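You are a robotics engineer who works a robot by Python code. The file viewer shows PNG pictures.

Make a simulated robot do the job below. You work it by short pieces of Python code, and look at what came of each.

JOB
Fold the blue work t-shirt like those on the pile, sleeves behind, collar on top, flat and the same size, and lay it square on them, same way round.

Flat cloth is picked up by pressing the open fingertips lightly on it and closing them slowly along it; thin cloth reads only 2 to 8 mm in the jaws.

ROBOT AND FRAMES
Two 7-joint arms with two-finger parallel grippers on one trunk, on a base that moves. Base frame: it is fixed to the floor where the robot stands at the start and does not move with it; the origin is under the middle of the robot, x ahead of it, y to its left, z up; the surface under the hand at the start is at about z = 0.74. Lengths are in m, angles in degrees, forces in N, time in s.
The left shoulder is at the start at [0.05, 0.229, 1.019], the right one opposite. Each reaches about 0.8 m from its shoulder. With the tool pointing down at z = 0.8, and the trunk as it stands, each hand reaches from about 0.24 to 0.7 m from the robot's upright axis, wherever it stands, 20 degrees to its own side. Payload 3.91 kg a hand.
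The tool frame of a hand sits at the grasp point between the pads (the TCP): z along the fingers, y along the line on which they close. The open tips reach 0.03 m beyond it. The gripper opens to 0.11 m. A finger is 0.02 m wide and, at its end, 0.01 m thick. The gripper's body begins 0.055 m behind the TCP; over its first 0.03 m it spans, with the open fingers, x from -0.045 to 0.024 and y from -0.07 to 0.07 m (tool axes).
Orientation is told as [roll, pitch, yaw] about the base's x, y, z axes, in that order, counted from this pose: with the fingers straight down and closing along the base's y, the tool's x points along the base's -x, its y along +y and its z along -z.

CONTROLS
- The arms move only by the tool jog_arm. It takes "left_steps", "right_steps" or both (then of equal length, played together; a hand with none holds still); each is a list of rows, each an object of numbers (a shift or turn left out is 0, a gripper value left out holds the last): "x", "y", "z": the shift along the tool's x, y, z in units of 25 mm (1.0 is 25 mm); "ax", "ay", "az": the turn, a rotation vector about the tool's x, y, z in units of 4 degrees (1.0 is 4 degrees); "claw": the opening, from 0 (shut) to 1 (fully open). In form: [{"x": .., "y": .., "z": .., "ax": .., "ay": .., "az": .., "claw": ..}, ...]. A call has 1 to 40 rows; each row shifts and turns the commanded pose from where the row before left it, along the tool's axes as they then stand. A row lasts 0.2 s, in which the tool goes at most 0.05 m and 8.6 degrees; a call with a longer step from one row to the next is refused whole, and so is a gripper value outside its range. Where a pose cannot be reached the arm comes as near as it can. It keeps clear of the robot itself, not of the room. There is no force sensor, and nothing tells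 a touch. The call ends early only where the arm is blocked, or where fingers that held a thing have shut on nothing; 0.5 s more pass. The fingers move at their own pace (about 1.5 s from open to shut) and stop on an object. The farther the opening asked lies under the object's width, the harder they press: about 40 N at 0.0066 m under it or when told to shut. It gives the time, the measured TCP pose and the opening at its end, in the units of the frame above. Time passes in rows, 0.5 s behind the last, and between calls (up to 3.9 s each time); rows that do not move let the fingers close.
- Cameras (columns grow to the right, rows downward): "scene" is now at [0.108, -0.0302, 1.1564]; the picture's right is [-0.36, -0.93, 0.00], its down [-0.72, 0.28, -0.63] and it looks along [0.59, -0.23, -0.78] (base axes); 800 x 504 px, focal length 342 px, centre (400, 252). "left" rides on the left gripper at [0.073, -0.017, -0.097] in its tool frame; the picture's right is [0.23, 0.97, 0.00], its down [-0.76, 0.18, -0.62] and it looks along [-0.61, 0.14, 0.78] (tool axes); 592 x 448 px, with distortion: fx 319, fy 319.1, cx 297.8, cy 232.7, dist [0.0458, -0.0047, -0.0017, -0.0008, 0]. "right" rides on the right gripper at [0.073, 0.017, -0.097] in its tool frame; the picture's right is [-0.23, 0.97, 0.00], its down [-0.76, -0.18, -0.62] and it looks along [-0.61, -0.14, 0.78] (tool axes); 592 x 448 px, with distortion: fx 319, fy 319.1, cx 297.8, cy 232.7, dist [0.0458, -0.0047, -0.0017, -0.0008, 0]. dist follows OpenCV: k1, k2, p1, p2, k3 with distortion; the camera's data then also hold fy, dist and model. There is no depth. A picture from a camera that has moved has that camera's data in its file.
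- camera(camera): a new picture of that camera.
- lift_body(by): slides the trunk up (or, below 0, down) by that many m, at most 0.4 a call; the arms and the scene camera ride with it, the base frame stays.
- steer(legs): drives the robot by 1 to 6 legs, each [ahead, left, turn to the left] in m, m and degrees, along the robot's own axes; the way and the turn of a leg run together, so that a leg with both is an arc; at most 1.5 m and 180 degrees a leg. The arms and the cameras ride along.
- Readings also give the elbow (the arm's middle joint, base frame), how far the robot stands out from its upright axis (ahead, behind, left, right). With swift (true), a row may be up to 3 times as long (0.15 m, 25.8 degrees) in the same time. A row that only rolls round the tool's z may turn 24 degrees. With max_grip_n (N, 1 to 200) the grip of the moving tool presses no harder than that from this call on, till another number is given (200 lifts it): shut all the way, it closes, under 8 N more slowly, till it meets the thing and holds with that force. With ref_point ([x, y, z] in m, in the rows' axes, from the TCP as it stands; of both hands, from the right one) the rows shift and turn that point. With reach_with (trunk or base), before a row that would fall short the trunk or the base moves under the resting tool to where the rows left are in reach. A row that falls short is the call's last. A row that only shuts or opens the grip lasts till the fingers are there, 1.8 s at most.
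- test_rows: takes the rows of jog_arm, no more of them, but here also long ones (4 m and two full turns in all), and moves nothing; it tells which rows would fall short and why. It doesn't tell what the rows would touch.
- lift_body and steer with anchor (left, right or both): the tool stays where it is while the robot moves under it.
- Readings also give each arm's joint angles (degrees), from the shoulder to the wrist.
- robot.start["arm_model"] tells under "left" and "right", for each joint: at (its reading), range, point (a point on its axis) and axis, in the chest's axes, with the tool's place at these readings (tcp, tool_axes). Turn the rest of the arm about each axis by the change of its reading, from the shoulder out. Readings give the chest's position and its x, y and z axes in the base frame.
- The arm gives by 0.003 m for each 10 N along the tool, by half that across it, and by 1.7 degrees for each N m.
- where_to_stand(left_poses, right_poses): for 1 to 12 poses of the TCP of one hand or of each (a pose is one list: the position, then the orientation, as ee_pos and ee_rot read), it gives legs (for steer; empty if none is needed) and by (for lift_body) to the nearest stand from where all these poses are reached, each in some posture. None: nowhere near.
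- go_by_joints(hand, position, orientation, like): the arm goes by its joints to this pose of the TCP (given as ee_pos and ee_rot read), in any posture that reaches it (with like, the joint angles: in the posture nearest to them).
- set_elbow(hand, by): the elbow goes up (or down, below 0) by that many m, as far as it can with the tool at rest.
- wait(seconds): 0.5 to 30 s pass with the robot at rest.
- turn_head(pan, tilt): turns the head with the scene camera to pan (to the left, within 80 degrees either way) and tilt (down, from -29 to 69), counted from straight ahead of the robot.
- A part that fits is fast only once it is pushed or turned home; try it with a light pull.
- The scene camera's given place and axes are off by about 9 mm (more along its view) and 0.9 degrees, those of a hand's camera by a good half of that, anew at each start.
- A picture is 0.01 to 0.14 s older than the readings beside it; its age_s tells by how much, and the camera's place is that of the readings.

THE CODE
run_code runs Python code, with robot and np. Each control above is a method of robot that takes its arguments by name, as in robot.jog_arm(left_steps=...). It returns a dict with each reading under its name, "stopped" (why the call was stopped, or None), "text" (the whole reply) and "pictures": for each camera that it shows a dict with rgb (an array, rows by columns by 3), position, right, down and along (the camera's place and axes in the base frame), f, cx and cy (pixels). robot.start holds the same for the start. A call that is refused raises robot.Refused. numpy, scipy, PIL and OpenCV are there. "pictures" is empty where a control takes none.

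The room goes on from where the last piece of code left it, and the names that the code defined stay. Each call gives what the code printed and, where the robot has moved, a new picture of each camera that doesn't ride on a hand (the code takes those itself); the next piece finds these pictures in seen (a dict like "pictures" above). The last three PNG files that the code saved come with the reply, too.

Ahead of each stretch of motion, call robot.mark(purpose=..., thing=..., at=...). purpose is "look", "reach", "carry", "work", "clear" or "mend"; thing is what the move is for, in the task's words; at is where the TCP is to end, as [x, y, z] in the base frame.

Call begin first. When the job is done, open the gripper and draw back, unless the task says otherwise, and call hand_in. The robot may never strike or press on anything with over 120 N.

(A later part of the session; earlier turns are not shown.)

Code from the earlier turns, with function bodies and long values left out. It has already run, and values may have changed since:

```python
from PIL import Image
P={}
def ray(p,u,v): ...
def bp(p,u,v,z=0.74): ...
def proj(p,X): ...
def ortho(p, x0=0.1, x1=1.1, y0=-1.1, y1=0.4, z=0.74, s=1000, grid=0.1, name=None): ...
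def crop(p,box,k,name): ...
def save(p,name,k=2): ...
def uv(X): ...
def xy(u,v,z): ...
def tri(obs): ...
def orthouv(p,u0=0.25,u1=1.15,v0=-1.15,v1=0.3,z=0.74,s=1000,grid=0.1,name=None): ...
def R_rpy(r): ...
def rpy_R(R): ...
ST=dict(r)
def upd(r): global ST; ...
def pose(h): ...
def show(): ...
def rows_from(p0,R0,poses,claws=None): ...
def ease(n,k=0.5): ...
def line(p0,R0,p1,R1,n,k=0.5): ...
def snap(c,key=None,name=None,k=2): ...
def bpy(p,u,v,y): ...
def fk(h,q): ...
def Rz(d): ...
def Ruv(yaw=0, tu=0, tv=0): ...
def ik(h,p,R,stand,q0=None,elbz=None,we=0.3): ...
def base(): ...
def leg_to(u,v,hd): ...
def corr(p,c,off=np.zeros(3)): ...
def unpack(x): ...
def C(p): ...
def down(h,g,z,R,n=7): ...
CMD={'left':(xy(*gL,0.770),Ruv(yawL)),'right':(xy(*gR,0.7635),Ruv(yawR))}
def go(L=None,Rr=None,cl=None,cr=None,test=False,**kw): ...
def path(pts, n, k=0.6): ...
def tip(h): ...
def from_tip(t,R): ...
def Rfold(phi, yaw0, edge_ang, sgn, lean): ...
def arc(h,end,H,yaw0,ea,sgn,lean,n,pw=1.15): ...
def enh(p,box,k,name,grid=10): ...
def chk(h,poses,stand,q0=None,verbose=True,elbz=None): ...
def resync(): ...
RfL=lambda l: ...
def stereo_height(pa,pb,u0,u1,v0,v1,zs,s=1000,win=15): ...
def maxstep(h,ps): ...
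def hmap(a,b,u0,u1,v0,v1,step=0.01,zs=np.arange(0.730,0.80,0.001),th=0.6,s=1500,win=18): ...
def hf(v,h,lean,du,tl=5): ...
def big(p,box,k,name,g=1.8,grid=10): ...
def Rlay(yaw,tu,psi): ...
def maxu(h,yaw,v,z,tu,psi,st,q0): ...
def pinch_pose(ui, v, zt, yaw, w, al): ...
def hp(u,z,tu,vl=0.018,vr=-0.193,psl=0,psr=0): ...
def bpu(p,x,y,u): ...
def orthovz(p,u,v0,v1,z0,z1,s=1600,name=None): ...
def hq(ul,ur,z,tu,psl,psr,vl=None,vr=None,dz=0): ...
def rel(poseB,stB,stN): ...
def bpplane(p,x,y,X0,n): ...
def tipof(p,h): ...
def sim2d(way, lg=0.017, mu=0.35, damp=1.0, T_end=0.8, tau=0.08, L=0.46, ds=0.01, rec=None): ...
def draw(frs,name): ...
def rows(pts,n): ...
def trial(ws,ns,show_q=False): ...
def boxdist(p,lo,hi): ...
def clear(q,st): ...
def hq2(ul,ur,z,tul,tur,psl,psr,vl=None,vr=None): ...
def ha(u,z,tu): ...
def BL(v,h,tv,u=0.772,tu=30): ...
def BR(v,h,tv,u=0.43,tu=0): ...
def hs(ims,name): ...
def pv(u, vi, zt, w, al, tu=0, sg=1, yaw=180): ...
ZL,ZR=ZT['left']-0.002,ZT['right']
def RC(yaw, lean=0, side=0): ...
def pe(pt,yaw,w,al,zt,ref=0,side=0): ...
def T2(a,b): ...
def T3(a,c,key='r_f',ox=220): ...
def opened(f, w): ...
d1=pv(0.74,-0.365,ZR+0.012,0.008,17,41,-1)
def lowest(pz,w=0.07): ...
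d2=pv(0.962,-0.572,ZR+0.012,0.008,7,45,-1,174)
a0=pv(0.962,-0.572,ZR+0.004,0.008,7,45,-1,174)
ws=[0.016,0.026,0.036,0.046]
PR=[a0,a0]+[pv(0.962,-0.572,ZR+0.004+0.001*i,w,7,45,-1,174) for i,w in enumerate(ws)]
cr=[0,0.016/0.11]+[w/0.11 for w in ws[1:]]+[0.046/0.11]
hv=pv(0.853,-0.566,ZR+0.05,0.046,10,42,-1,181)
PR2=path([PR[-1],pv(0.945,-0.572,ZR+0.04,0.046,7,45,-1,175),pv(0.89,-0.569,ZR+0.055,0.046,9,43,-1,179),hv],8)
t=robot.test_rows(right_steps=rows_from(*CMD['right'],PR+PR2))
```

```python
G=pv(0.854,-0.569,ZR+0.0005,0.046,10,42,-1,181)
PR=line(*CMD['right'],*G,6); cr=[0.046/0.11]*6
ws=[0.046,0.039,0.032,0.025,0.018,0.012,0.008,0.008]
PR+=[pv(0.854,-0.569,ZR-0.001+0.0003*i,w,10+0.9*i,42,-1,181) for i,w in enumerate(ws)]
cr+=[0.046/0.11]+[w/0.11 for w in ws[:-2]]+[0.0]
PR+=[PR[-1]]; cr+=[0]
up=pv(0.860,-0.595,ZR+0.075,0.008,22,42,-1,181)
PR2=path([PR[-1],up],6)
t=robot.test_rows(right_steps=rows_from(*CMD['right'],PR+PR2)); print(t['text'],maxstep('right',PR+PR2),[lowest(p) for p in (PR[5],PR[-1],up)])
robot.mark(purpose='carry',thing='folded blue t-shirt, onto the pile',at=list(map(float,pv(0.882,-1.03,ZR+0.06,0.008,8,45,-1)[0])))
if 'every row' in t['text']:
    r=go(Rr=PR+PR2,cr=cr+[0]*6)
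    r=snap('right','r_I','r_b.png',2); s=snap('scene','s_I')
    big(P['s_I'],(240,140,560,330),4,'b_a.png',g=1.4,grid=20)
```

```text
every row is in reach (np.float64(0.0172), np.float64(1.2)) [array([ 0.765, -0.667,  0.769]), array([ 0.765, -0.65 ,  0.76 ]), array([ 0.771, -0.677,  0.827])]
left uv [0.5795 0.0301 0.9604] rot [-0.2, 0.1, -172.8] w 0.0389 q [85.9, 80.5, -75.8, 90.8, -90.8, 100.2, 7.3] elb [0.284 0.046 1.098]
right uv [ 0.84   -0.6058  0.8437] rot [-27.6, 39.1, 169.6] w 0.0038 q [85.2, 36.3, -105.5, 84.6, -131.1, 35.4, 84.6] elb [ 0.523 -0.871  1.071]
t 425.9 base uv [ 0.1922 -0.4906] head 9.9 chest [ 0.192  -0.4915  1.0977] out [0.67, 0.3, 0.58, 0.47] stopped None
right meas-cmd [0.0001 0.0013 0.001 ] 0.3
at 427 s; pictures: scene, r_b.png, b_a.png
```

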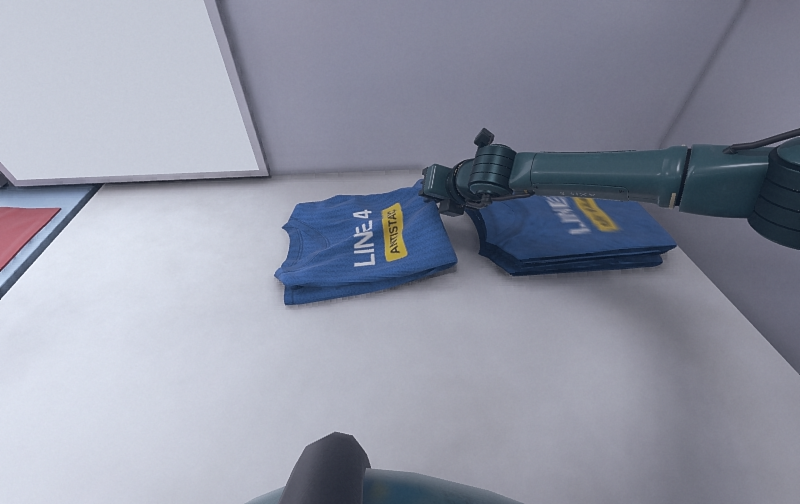

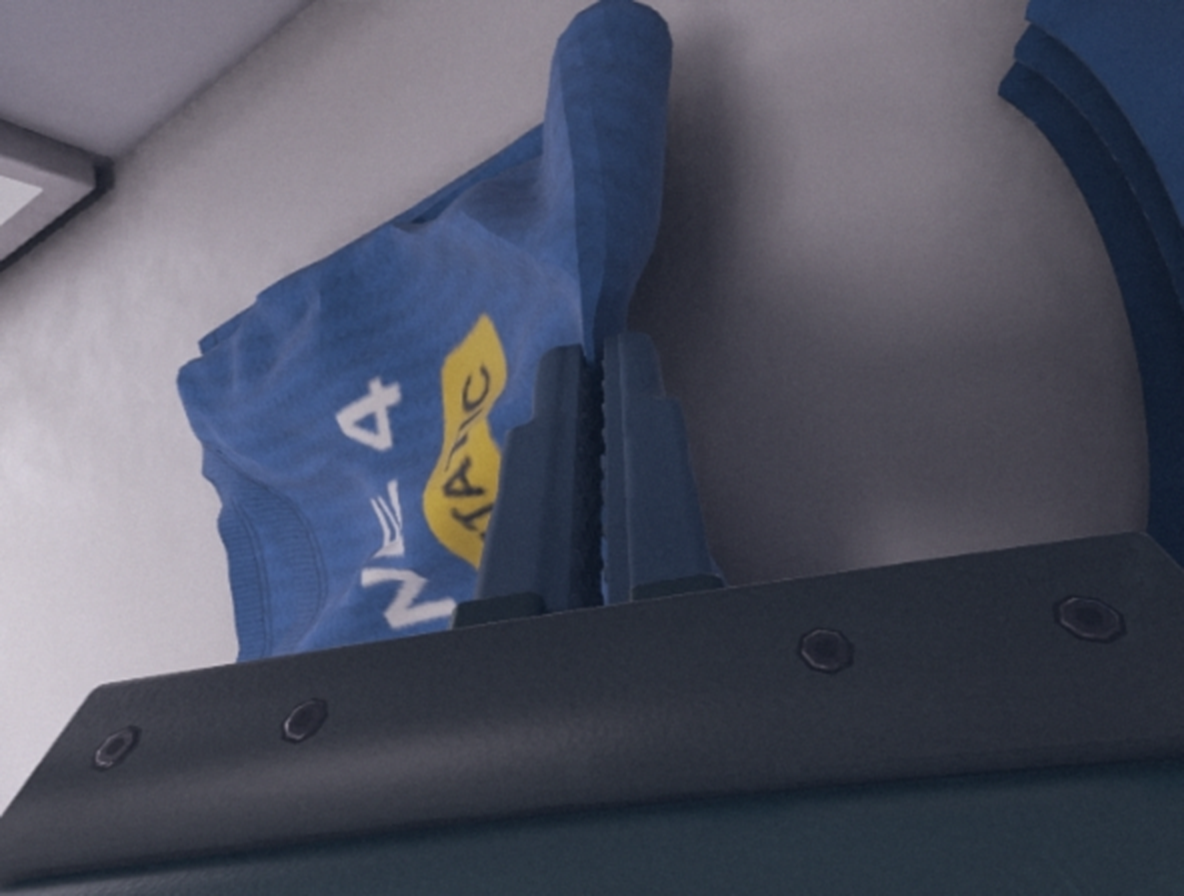

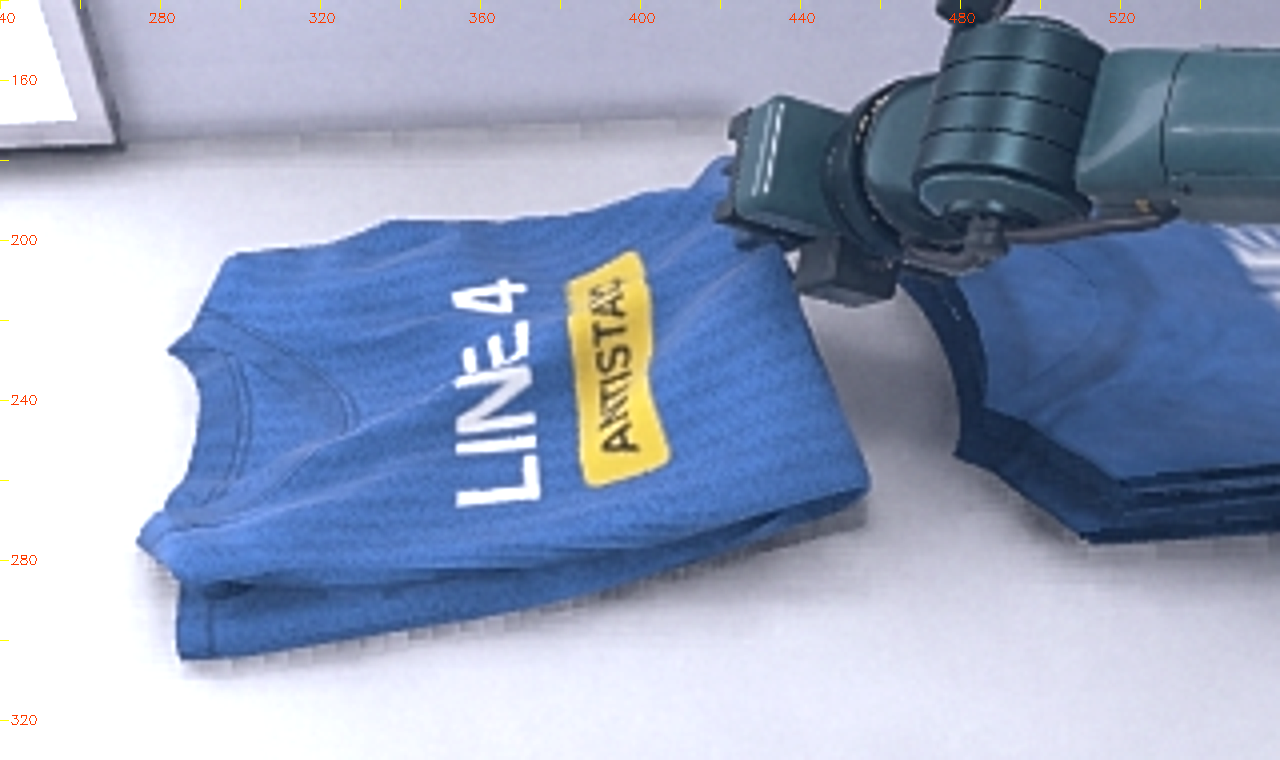

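```python
cs,cb=C(P['s_I']),C(P['r_I'])
X,res=tri([(cs,421,180),(cb,300,3)]); print('far',uv(X).round(3),np.round(res,1).tolist())
g=tip('right'); print(g)
for z in (0.745,0.755,0.765,0.775,0.785,0.795):
    X=uv(bp(cs,457,261,z)); print(z,X.round(3),np.linalg.norm(X-(g+np.array([-0.008,0,0]))).round(3))
```

```text
far [ 0.963 -0.599  0.796] [[0.4, 0.7], [-2.7, -2.1]]
[ 0.86       -0.59870874  0.82201745]
0.745 [ 0.761 -0.645  0.745] 0.128
0.755 [ 0.752 -0.642  0.755] 0.128
0.765 [ 0.743 -0.639  0.765] 0.13
0.775 [ 0.734 -0.636  0.775] 0.133
0.785 [ 0.724 -0.633  0.785] 0.137
0.795 [ 0.715 -0.63   0.795] 0.143
at 427 s; pictures: none, as the robot has not moved
```

```python
c1=pv(0.872,-0.645,ZR+0.108,0.008,20,41,-1,180); c2=pv(0.888,-0.775,ZR+0.108,0.008,18,41,-1,179)
PR=path([CMD['right'],c1,c2],12,k=0.4)
t=robot.test_rows(right_steps=rows_from(*CMD['right'],PR)); print(t['text'],maxstep('right',PR))
if 'every row' in t['text']:
    r=go(Rr=PR)
    r=snap('right','r_J','r_b.png',2); s=snap('scene','s_J')
    big(P['s_J'],(340,120,700,330),4,'b_a.png',g=1.4,grid=20)
```

```text
every row is in reach (np.float64(0.0188), np.float64(0.5))
left uv [0.5795 0.0301 0.9604] rot [-0.2, 0.1, -172.8] w 0.0389 q [86.2, 80.5, -76.1, 90.8, -90.7, 100.1, 7.3] elb [0.284 0.046 1.098]
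right uv [ 0.8691 -0.7844  0.8759] rot [-24.2, 38.0, 170.7] w 0.0038 q [90.4, 51.3, -106.9, 74.4, -92.9, 30.4, 38.4] elb [ 0.475 -0.936  1.093]
t 429.4 base uv [ 0.1922 -0.4906] head 9.9 chest [ 0.192  -0.4915  1.0976] out [0.69, 0.3, 0.58, 0.52] stopped None
right meas-cmd [0.0008 0.0014 0.0003] 0.2
at 430 s; pictures: scene, r_b.png, b_a.png
```

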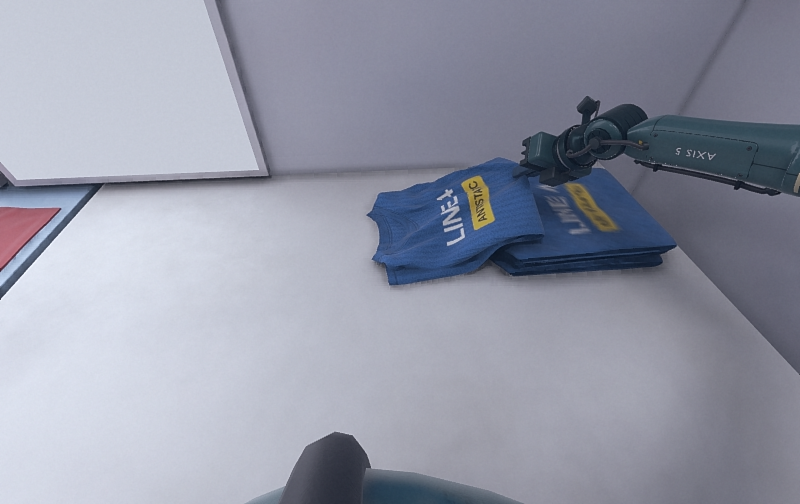

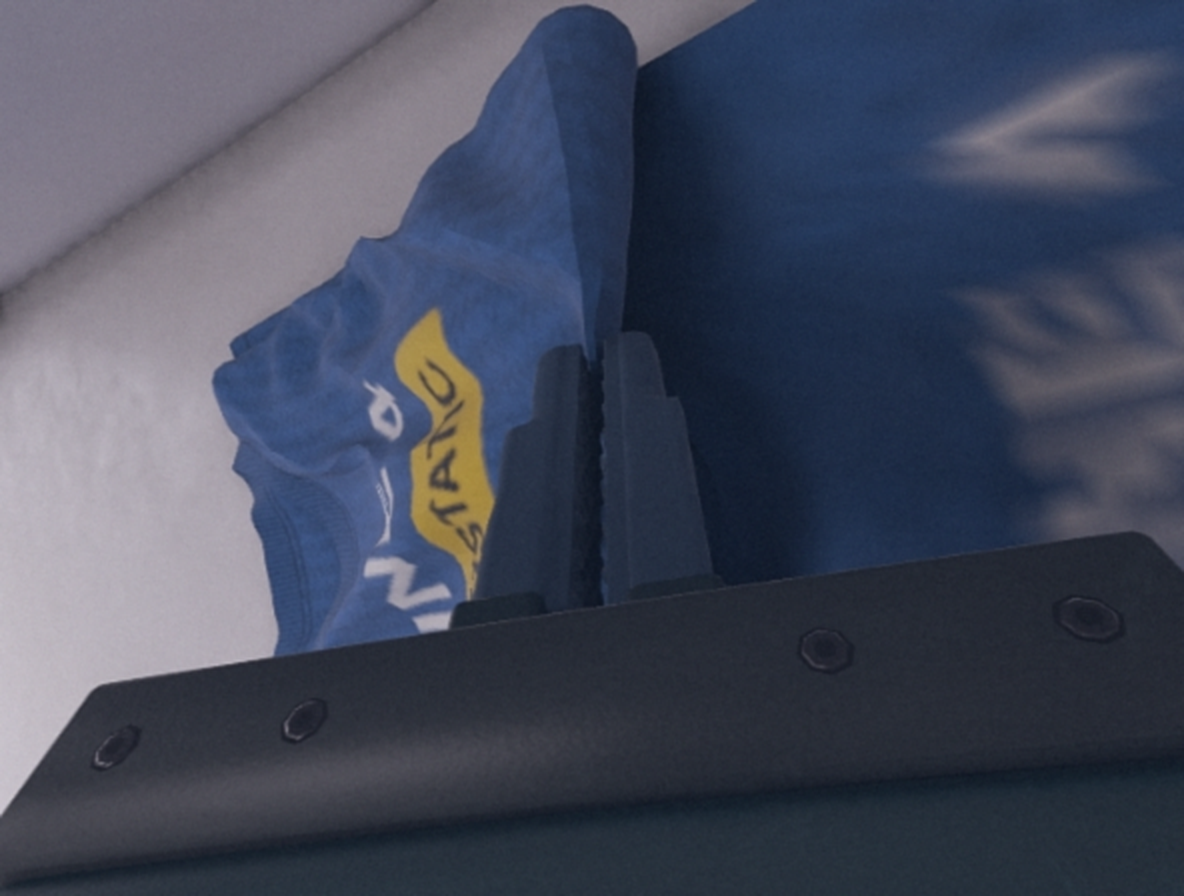

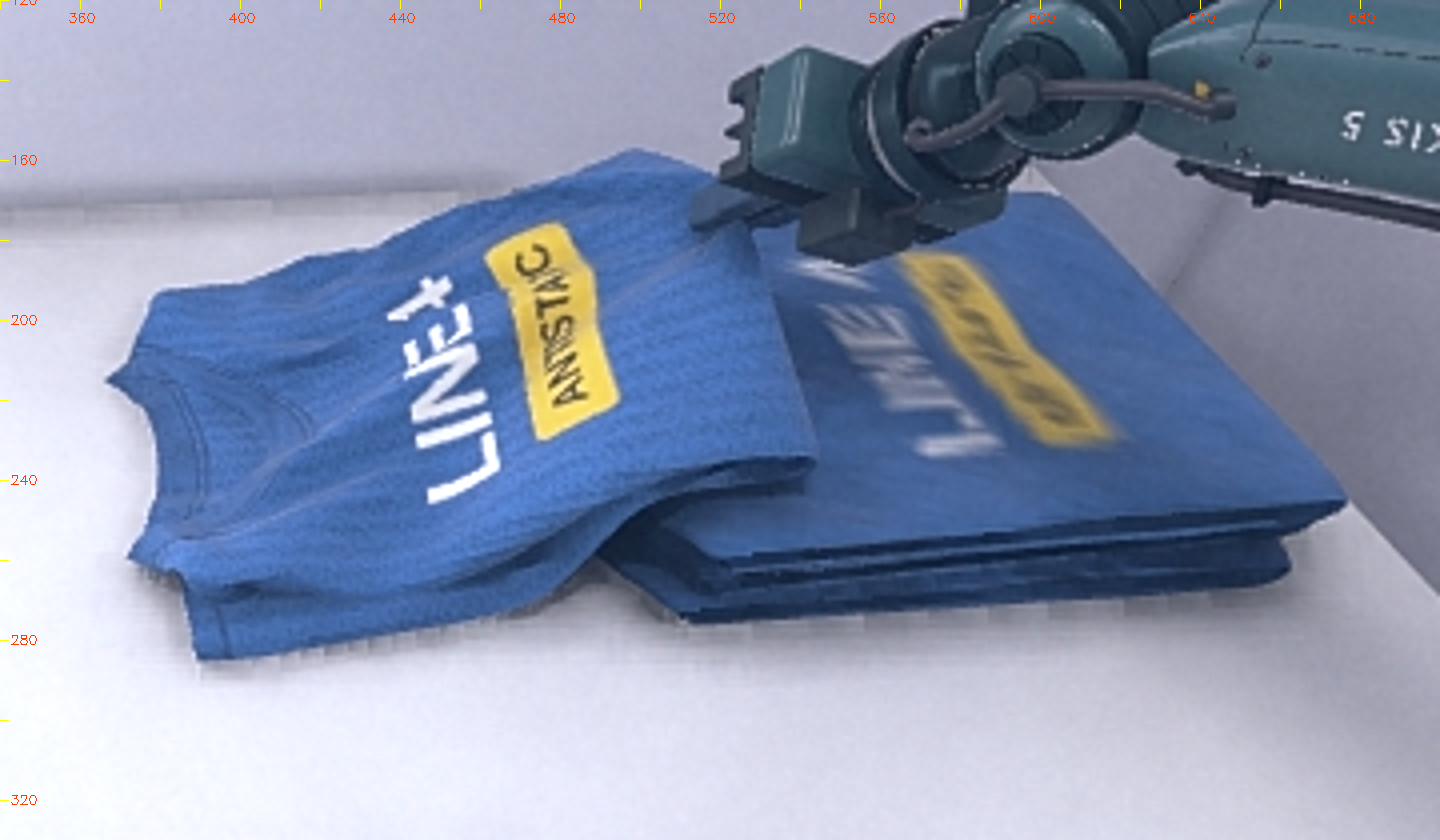

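```python
cs=C(P['s_J'])
for nm,px,z in [('pile near-fold',(676.5,245),0.785),('pile far-fold',(605,168.5),0.785),('pile near-sh',(520,258),0.782),('bottom near-sh',(511,275),0.737),('bottom near-fold',(662,263),0.742),('label n-c',(601,231),0.785),('label n-f',(619,230),0.785),('label f-c',(565,184),0.785),('label f-f',(581,184),0.785),
                ('shirt F near',(543.5,236),0.80),('shirt hem near',(389.5,284.5),0.74),('shirt far sh',(378,194),0.76),('neck n',(372,259),0.75),('neck f',(367,215),0.75)]:
    print(nm,uv(bp(cs,*px,z)).round(3))
for k in ('s_r','s_n','s_q'):
    pass
a=orthouv(C(P['s_r']),0.66,1.06,-1.10,-0.64,z=0.785,s=2000,grid=0.05); b=orthouv(C(P['s_J']),0.66,1.06,-1.10,-0.64,z=0.785,s=2000,grid=0.05)
hs([np.clip(a*1.3,0,255).astype(np.uint8),np.clip(b*1.3,0,255).astype(np.uint8)],'o_a.png')
```

```text
pile near-fold [ 0.733 -1.052  0.785]
pile far-fold [ 0.998 -1.051  0.785]
pile near-sh [ 0.726 -0.749  0.782]
bottom near-sh [ 0.724 -0.743  0.737]
bottom near-fold [ 0.727 -1.045  0.742]
label n-c [ 0.782 -0.93   0.785]
label n-f [ 0.782 -0.966  0.785]
label f-c [ 0.942 -0.926  0.785]
label f-f [ 0.939 -0.963  0.785]
shirt F near [ 0.761 -0.801  0.8  ]
shirt hem near [ 0.717 -0.511  0.74 ]
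shirt far sh [ 0.97 -0.5   0.76]
neck n [ 0.774 -0.481  0.75 ]
neck f [ 0.908 -0.473  0.75 ]
at 430 s; pictures: o_a.png
```

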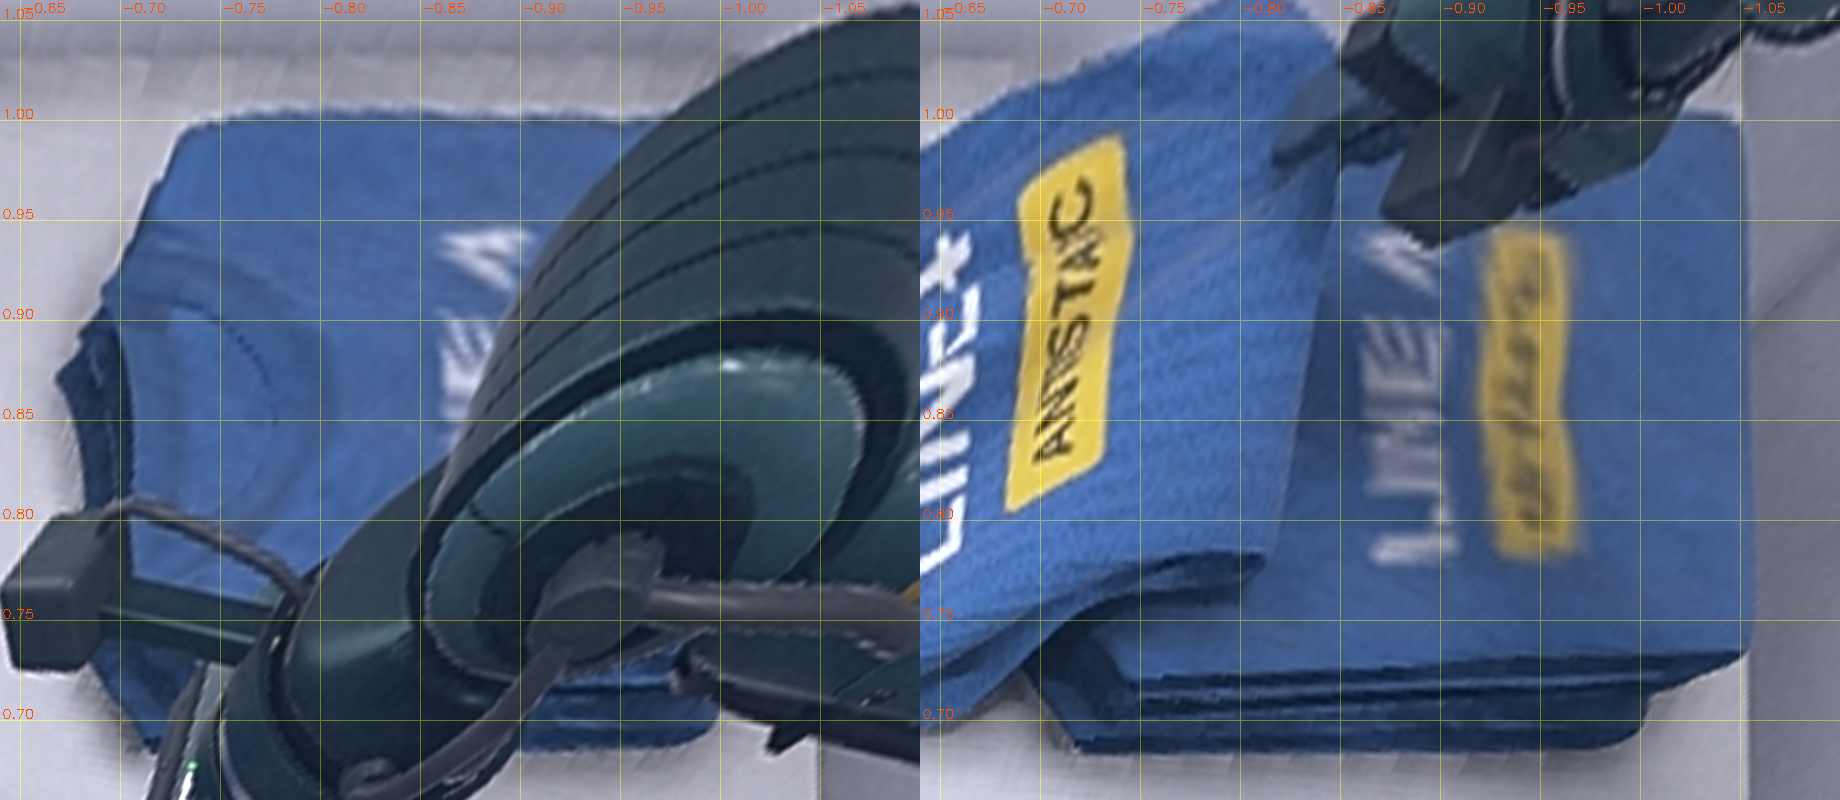

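```python
c3=pv(0.889,-0.87,ZR+0.088,0.008,16,42,-1,179); c4=pv(0.888,-0.955,ZR+0.074,0.008,13,43,-1,179)
PR=path([CMD['right'],c3,c4],11,k=0.4)
t=robot.test_rows(right_steps=rows_from(*CMD['right'],PR)); print(t['text'],maxstep('right',PR),lowest(c4))
st=(*base(),1.098); q=np.array(ST['right_joint angles'],float)
for pz in PR[::5]:
    q,e,ea,el=ik('right',*pz,st,q0=q); print('  R',q.round(0),round(e,4),el.round(3),clear(q,st))
if 'every row' in t['text']:
    r=go(Rr=PR)
    r=snap('right','r_K','r_b.png',2); s=snap('scene','s_K')
    big(P['s_K'],(400,110,720,310),4,'b_a.png',g=1.4,grid=20)
    b=orthouv(C(P['s_K']),0.66,1.06,-1.10,-0.58,z=0.80,s=2000,grid=0.05,name='o_a.png')
```

```text
every row is in reach (np.float64(0.0202), np.float64(0.7)) [ 0.796 -1.033  0.834]
  R [  90.   52. -107.   73.  -91.   30.   36.] 0.0 [ 0.471 -0.938  1.091] (np.float64(0.159), np.float64(0.221))
  R [ 82.  56. -99.  63. -77.  31.  11.] 0.0 [ 0.453 -0.953  1.069] (np.float64(0.15), np.float64(0.206))
  R [ 75.  56. -90.  49. -66.  35. -12.] 0.0 [ 0.45  -0.953  1.05 ] (np.float64(0.144), np.float64(0.201))
left uv [0.5795 0.0302 0.9603] rot [-0.2, 0.1, -172.7] w 0.0389 q [86.2, 80.5, -76.1, 90.8, -90.7, 100.1, 7.3] elb [0.284 0.046 1.098]
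right uv [ 0.8672 -0.9617  0.8407] rot [-18.5, 41.4, 174.0] w 0.0038 q [75.8, 56.5, -90.7, 49.9, -65.6, 34.1, -11.6] elb [ 0.449 -0.955  1.051]
t 432.5 base uv [ 0.1922 -0.4906] head 9.9 chest [ 0.192  -0.4914  1.0976] out [0.68, 0.3, 0.58, 0.58] stopped None
right meas-cmd [-0.0004  0.0021 -0.    ] 0.2
at 434 s; pictures: scene, r_b.png, b_a.png, o_a.png
```

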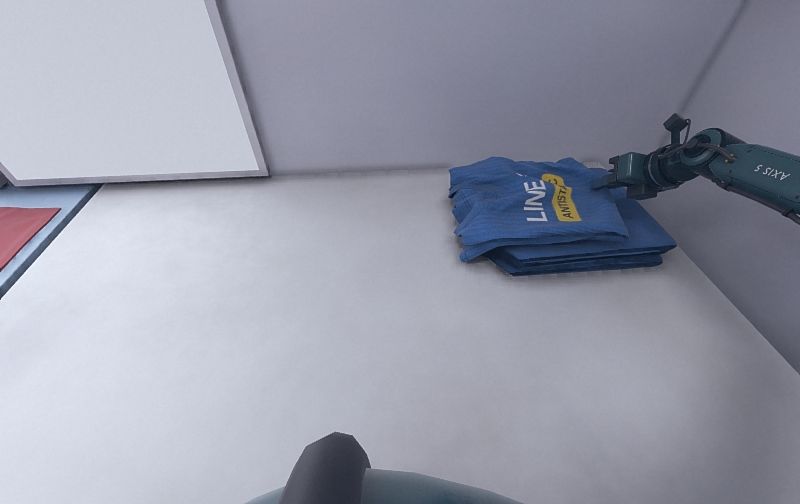

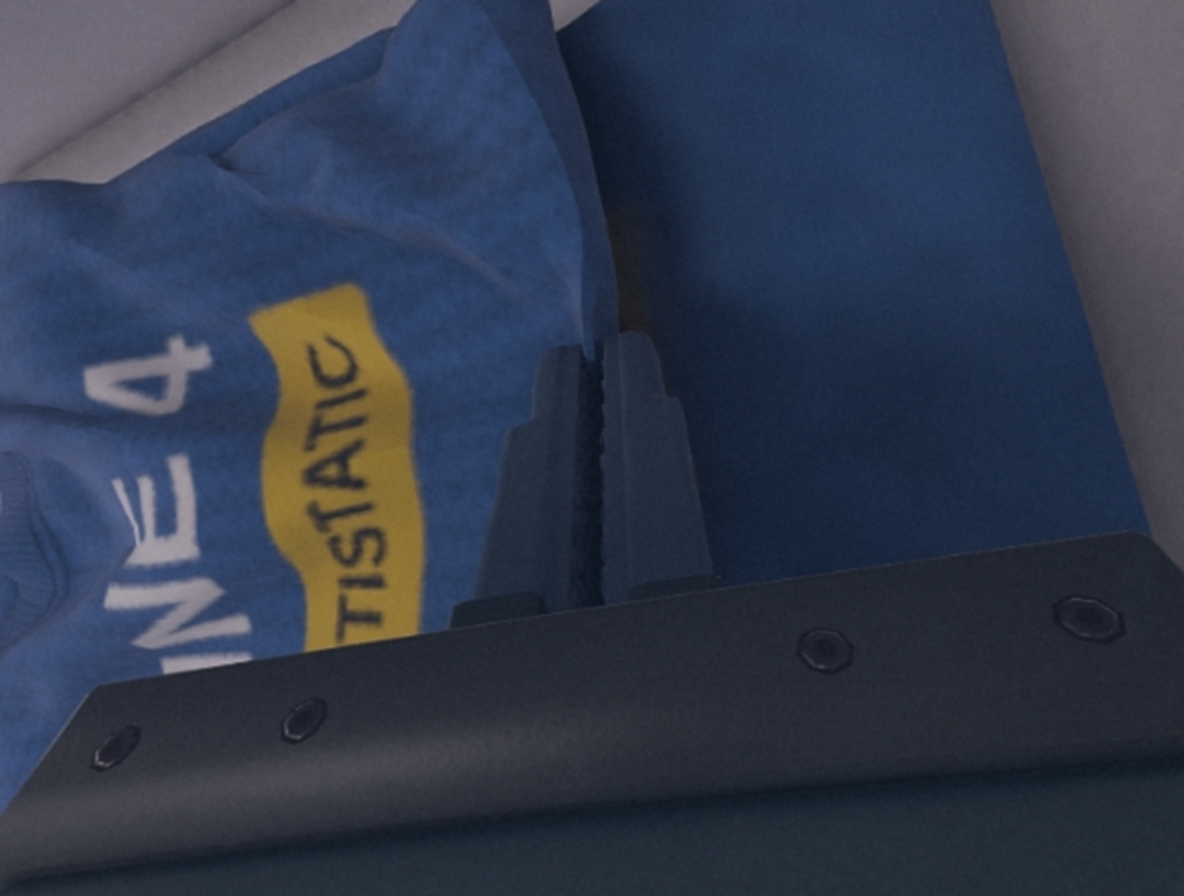

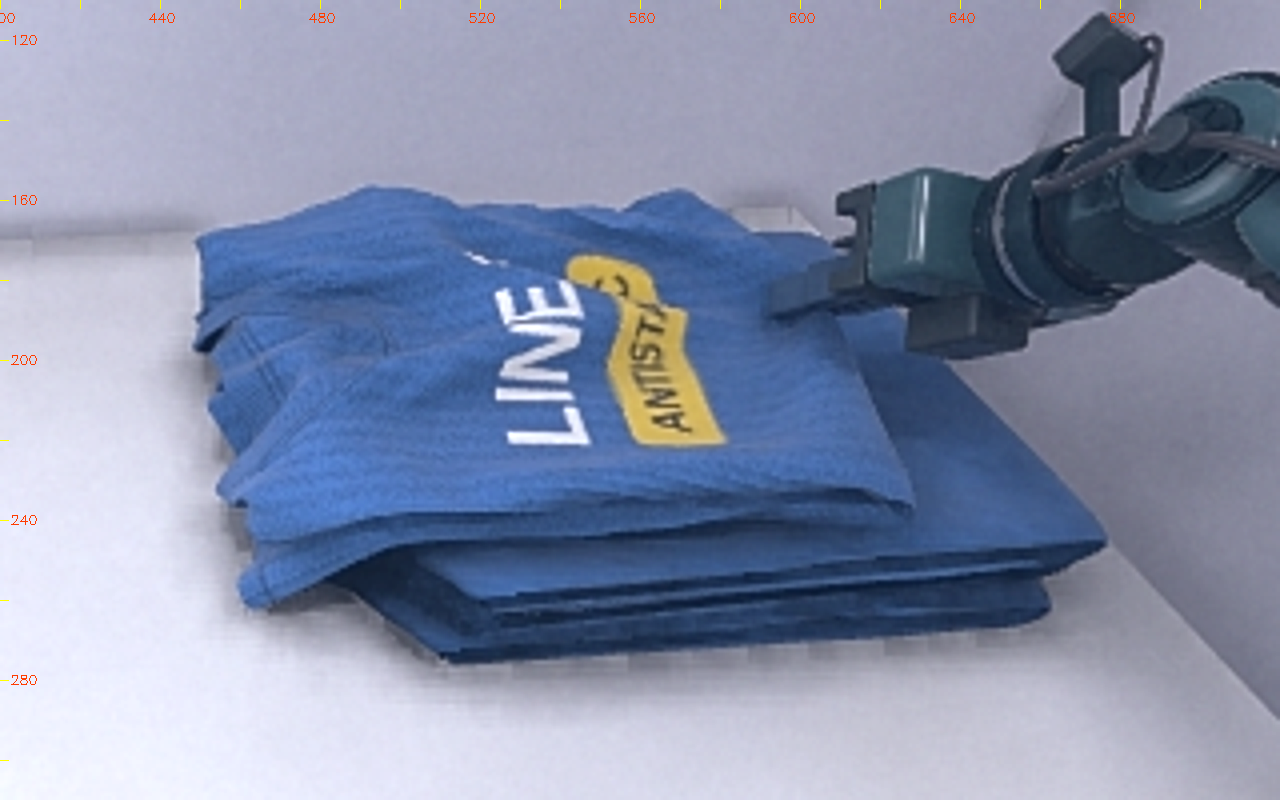

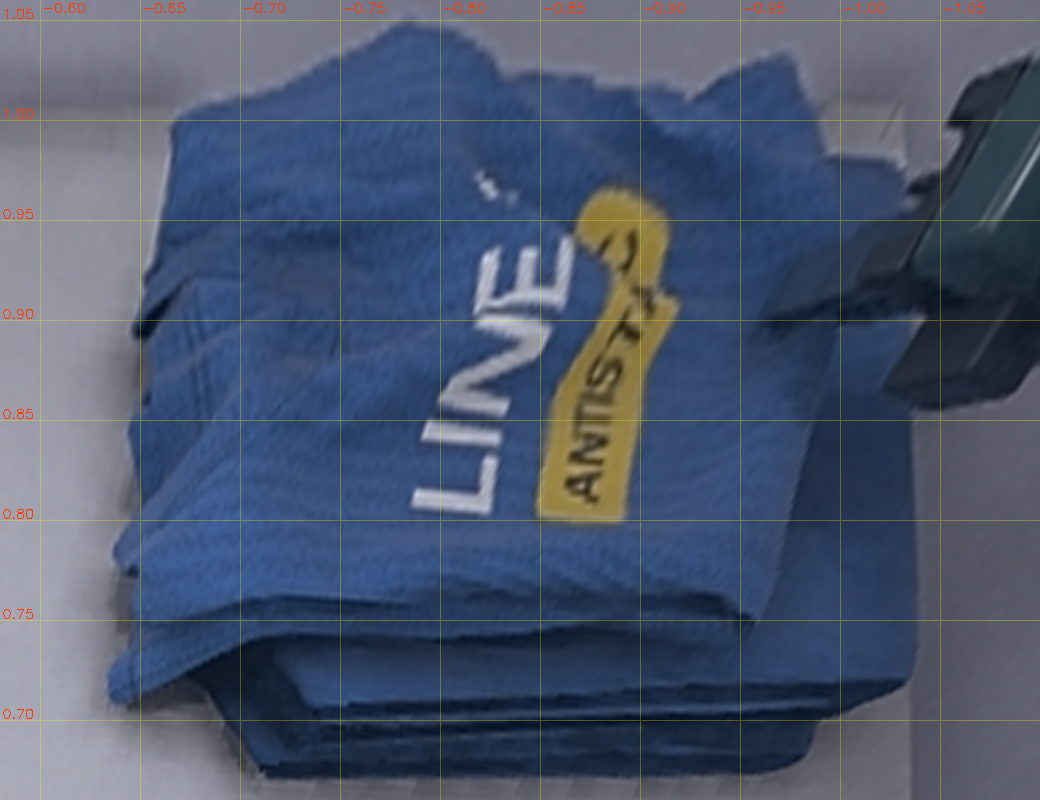

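```python
cs=C(P['s_K']); cb=C(P['r_K'])
for nm,px,z in [('F near',(628,238),0.79),('edge1',(595,241),0.786),('edge2',(550,243.5),0.786),('edge3',(505,246),0.785),('hem near',(465,262),0.75)]:
    print(nm,uv(bp(cs,*px,z)).round(3))
for nm,obs in [('lab fc',[(cs,541.5,176),(cb,124,156)]),('lab ff',[(cs,561,177),(cb,178,142)])]:
    X,res=tri(obs); print(nm,uv(X).round(3),np.round(res,1).tolist())
a=orthouv(cb,0.80,1.05,-1.09,-0.72,z=0.785,s=2500,grid=0.025); b=orthouv(cb,0.80,1.05,-1.09,-0.72,z=0.80,s=2500,grid=0.025)
hs([np.clip(a*1.9,0,255).astype(np.uint8),np.clip(b*1.9,0,255).astype(np.uint8)],'o_a.png')
```

```text
F near [ 0.754 -0.966  0.79 ]
edge1 [ 0.754 -0.903  0.786]
edge2 [ 0.754 -0.815  0.786]
edge3 [ 0.755 -0.73   0.785]
hem near [ 0.752 -0.658  0.75 ]
lab fc [ 0.929 -0.855  0.82 ] [[-0.3, -0.9], [3.5, 2.6]]
lab ff [ 0.924 -0.895  0.82 ] [[-0.5, -1.4], [5.3, 4.6]]
at 434 s; pictures: o_a.png
```

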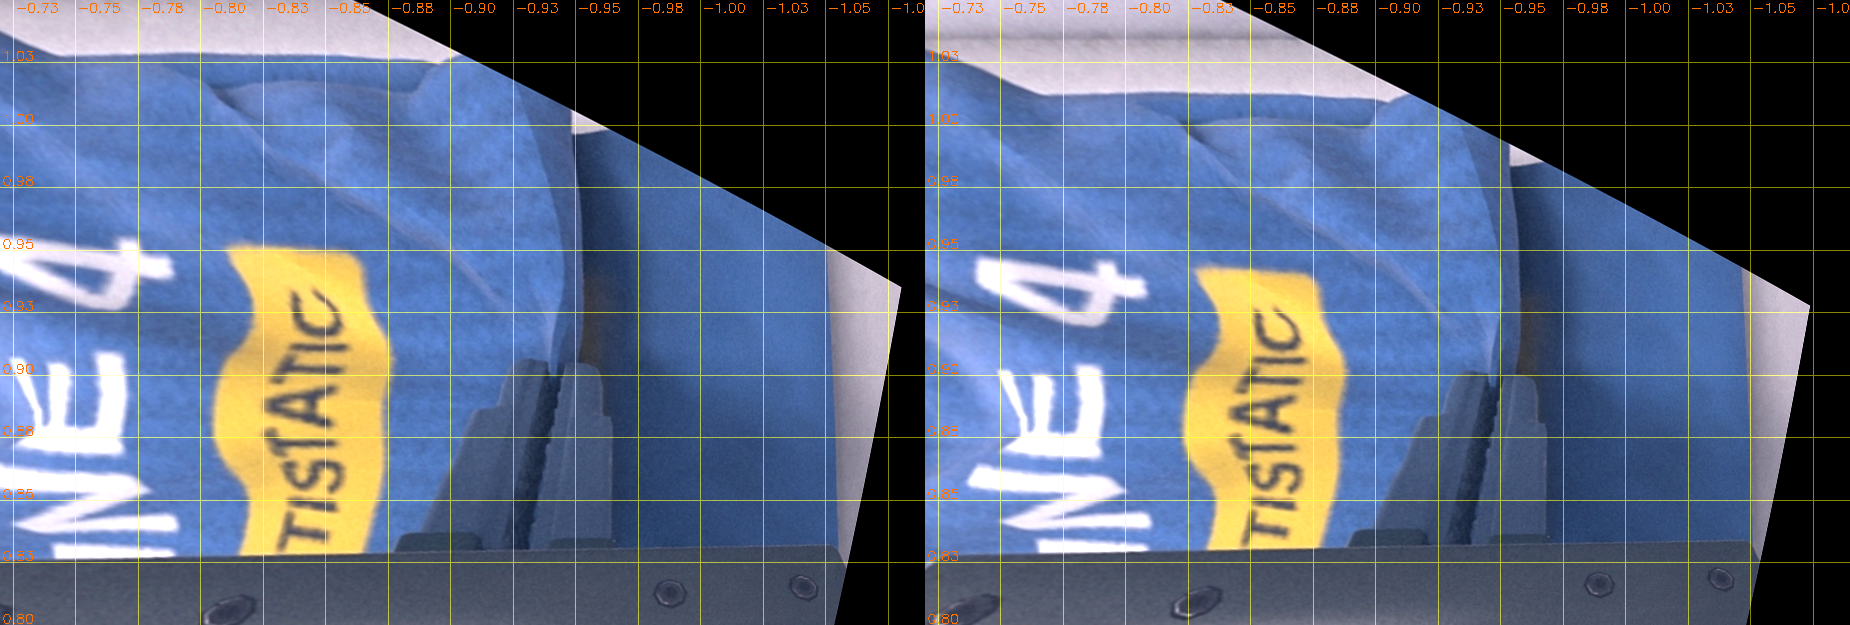

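```python
c5=pv(0.866,-1.005,ZR+0.068,0.008,12,44,-1,179); c6=pv(0.864,-1.034,ZR+0.056,0.008,12,44,-1,179)
PR=path([CMD['right'],c5,c6],8,k=0.4)
t=robot.test_rows(right_steps=rows_from(*CMD['right'],PR)); print(t['text'],maxstep('right',PR),lowest(c6))
st=(*base(),1.098); q=np.array(ST['right_joint angles'],float)
for pz in PR[1::3]:
    q,e,ea,el=ik('right',*pz,st,q0=q); print('  R',q.round(0),round(e,4),el.round(3),clear(q,st))
print(uv(bp(C(P['s_K']),760,345,0.735)),uv(bp(C(P['s_K']),690,262,0.735)))
```

```text
every row is in reach (np.float64(0.0127), np.float64(0.3)) [ 0.772 -1.112  0.815]
  R [ 75.  58. -90.  50. -64.  34. -15.] 0.0 [ 0.44  -0.961  1.051] (np.float64(0.142), np.float64(0.195))
  R [ 72.  59. -86.  46. -59.  36. -23.] 0.0 [ 0.433 -0.965  1.044] (np.float64(0.138), np.float64(0.189))
  R [ 69.  56. -81.  34. -54.  41. -35.] 0.0 [ 0.445 -0.952  1.032] (np.float64(0.137), np.float64(0.196))
[ 0.54924935 -1.10018201  0.735     ] [ 0.73156584 -1.11053401  0.735     ]
at 438 s; pictures: scene
```

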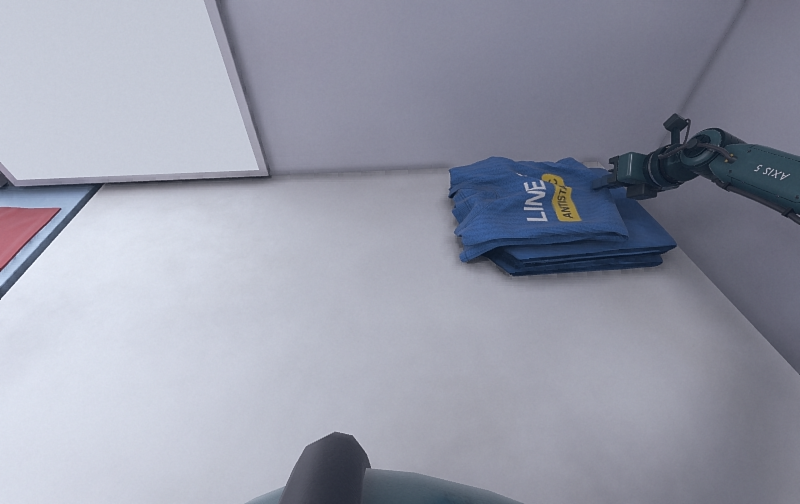

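```python
cs=C(P['s_K'])
for px in [(745,3),(715,55),(688,103)]:
    o=uv(np.array(cs['position'])); X=uv(bp(cs,*px,0.5 if px[1]>30 else 0.5)) if False else None
    d=np.array(cs['along'])+np.array(cs['right'])*(px[0]-cs['cx'])/cs['f']+np.array(cs['down'])*(px[1]-cs['cy'])/cs['f']; d=uv(d)
    print(px,(o+d*(1.11-o[0])/d[0]).round(3))
```

```text
(745, 3) [ 1.11  -1.268  1.093]
(715, 55) [ 1.11  -1.27   0.997]
(688, 103) [ 1.11  -1.275  0.891]
at 438 s; pictures: none, as the robot has not moved
```

```python
r=go(Rr=PR)
r=snap('right','r_L','r_b.png',2); s=snap('scene','s_L')
big(P['s_L'],(430,110,750,310),4,'b_a.png',g=1.4,grid=20)
a=orthouv(C(P['r_L']),0.80,1.05,-1.12,-0.76,z=0.795,s=2500,grid=0.025); b=orthouv(C(P['s_L']),0.68,1.08,-1.10,-0.62,z=0.788,s=1560,grid=0.05)
hs([np.clip(a*1.9,0,255).astype(np.uint8),np.clip(b*1.4,0,255).astype(np.uint8)],'o_a.png')
```

```text
left uv [0.5788 0.0309 0.96  ] rot [-0.2, 0.1, -172.7] w 0.0389 q [86.2, 80.5, -76.1, 90.8, -90.7, 100.1, 7.3] elb [0.284 0.046 1.098]
right uv [ 0.8442 -1.038   0.8289] rot [-18.4, 43.0, 173.9] w 0.0038 q [68.8, 56.5, -80.5, 35.3, -53.8, 40.3, -33.8] elb [ 0.444 -0.955  1.033]
t 440.0 base uv [ 0.1922 -0.4906] head 9.9 chest [ 0.1912 -0.4903  1.0978] out [0.65, 0.3, 0.59, 0.66] stopped None
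right meas-cmd [0.001  0.0044 0.0065] 1.0
at 441 s; pictures: scene, r_b.png, b_a.png, o_a.png
```

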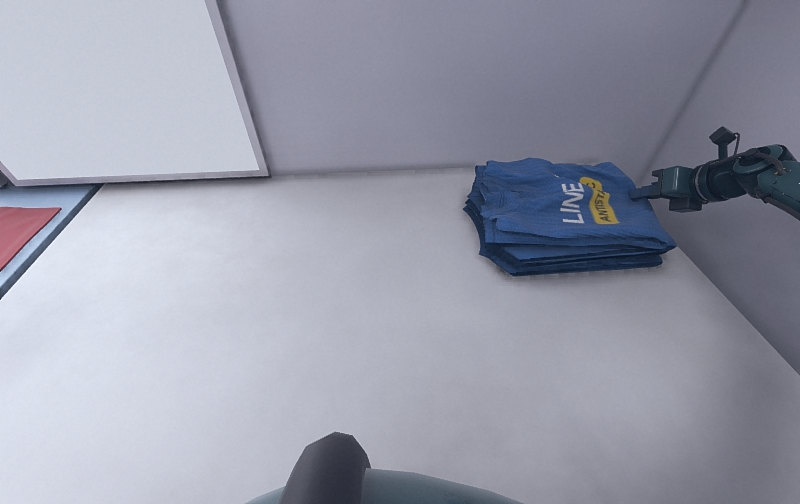

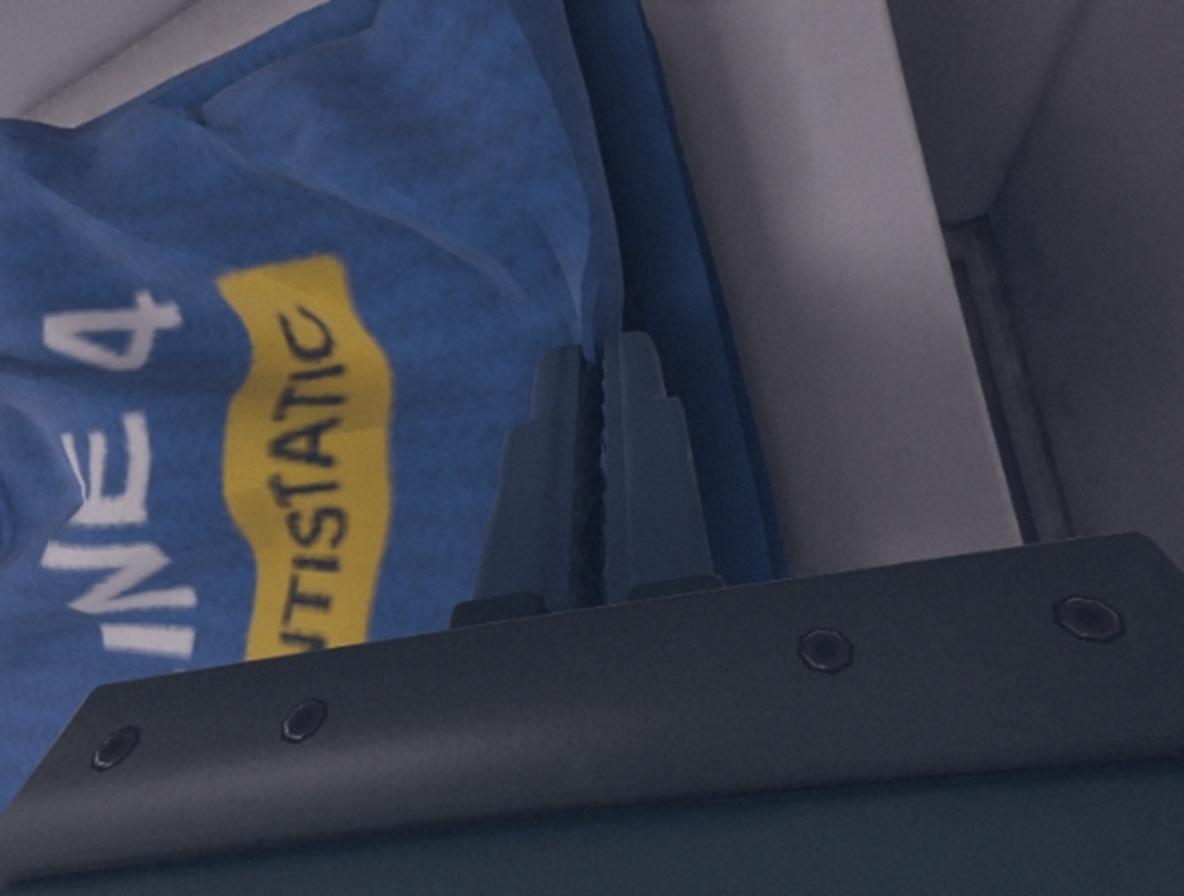

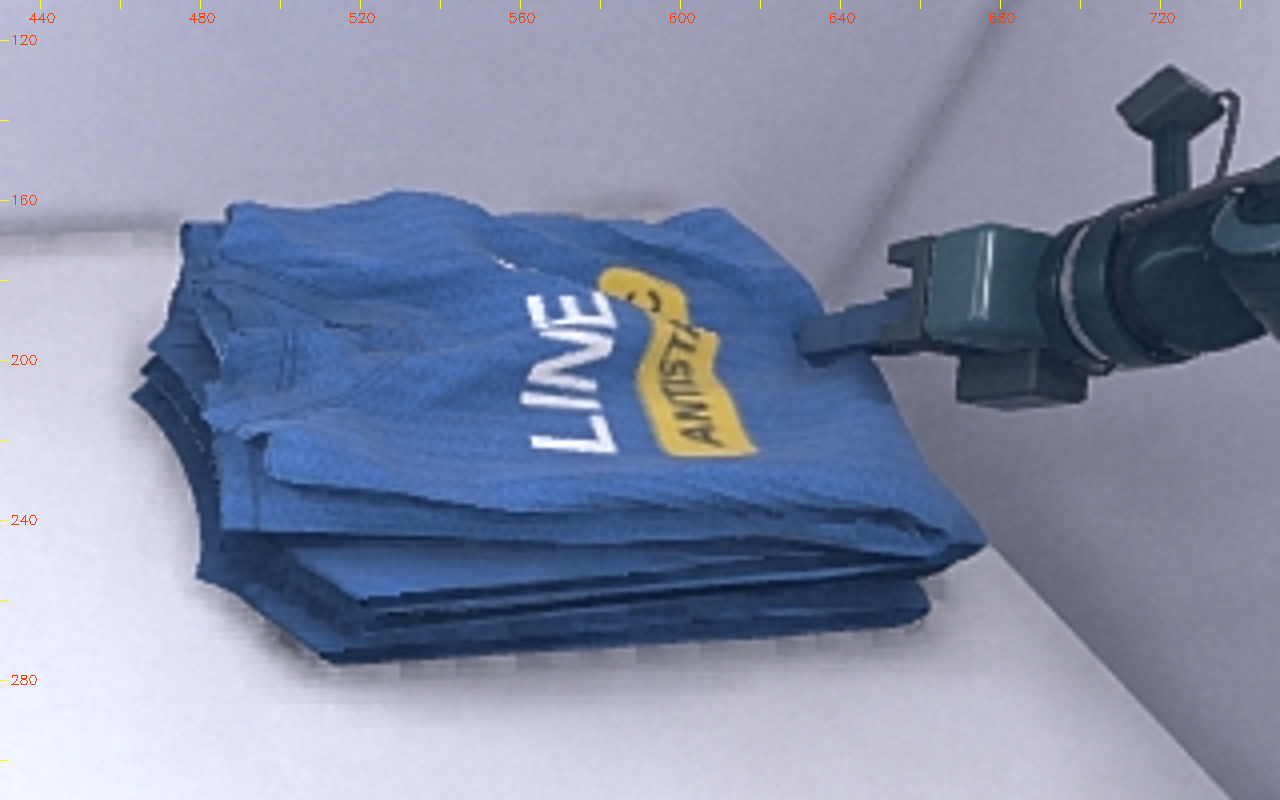

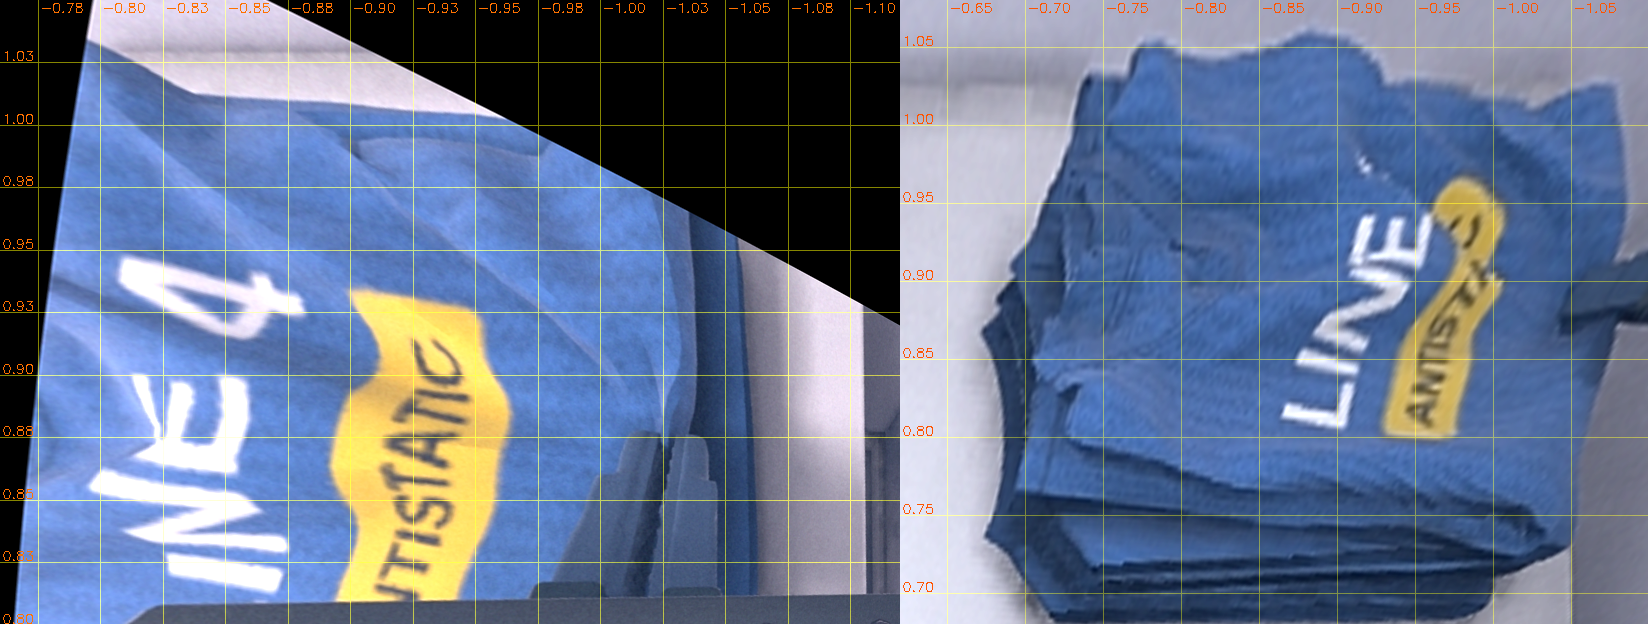

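```python
e0=pv(0.864,-1.037,ZR+0.066,0.008,12,44,-1,179)
ws=[0.014,0.024,0.034,0.04]
PR=[pv(0.864,-1.032,ZR+0.064,0.008,12,44,-1,179),e0,e0]+[pv(0.862,-1.037,ZR+0.064+0.001*i,w,10,44,-1,179) for i,w in enumerate(ws)]
cr=[0,0,0.014/0.11]+[w/0.11 for w in ws[1:]]+[0.04/0.11]
hv=from_tip((0.80,-0.90,0.93),Ruv(180,30,0))
PR2=path([PR[-1],pv(0.845,-1.037,ZR+0.11,0.04,8,43,-1,179),hv],9)
t=robot.test_rows(right_steps=rows_from(*CMD['right'],PR+PR2)); print(t['text'],maxstep('right',PR+PR2))
robot.mark(purpose='clear',thing='folded blue t-shirt on the pile',at=list(map(float,hv[0])))
if 'every row' in t['text']:
    r=go(Rr=PR+PR2,cr=cr+[0.04/0.11]*9)
    r=snap('right','r_M','r_b.png',2); s=snap('scene','s_M')
    big(P['s_M'],(430,110,750,310),4,'b_a.png',g=1.4,grid=20)
    a=orthouv(C(P['r_M']),0.68,1.06,-1.10,-0.64,z=0.81,s=2400,grid=0.05)
    Image.fromarray(np.clip(a*1.9,0,255).astype(np.uint8)).save('o_a.png')
```

```text
every row is in reach (np.float64(0.0359), np.float64(2.9))
left uv [0.5798 0.0299 0.9604] rot [-0.2, 0.0, -172.8] w 0.0389 q [86.2, 80.5, -76.2, 90.8, -90.7, 100.1, 7.3] elb [0.284 0.046 1.098]
right uv [ 0.7847 -0.8991  0.9566] rot [-0.1, 30.0, -173.1] w 0.0397 q [99.9, 67.9, -99.0, 86.3, -98.1, 62.5, 24.2] elb [ 0.402 -0.989  1.118]
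t 445.9 base uv [ 0.1922 -0.4906] head 9.9 chest [ 0.1924 -0.4915  1.0981] out [0.6, 0.3, 0.58, 0.57] stopped None
right meas-cmd [-0.0003  0.0009  0.0006] 0.1
at 446 s; pictures: scene, r_b.png, b_a.png, o_a.png
```

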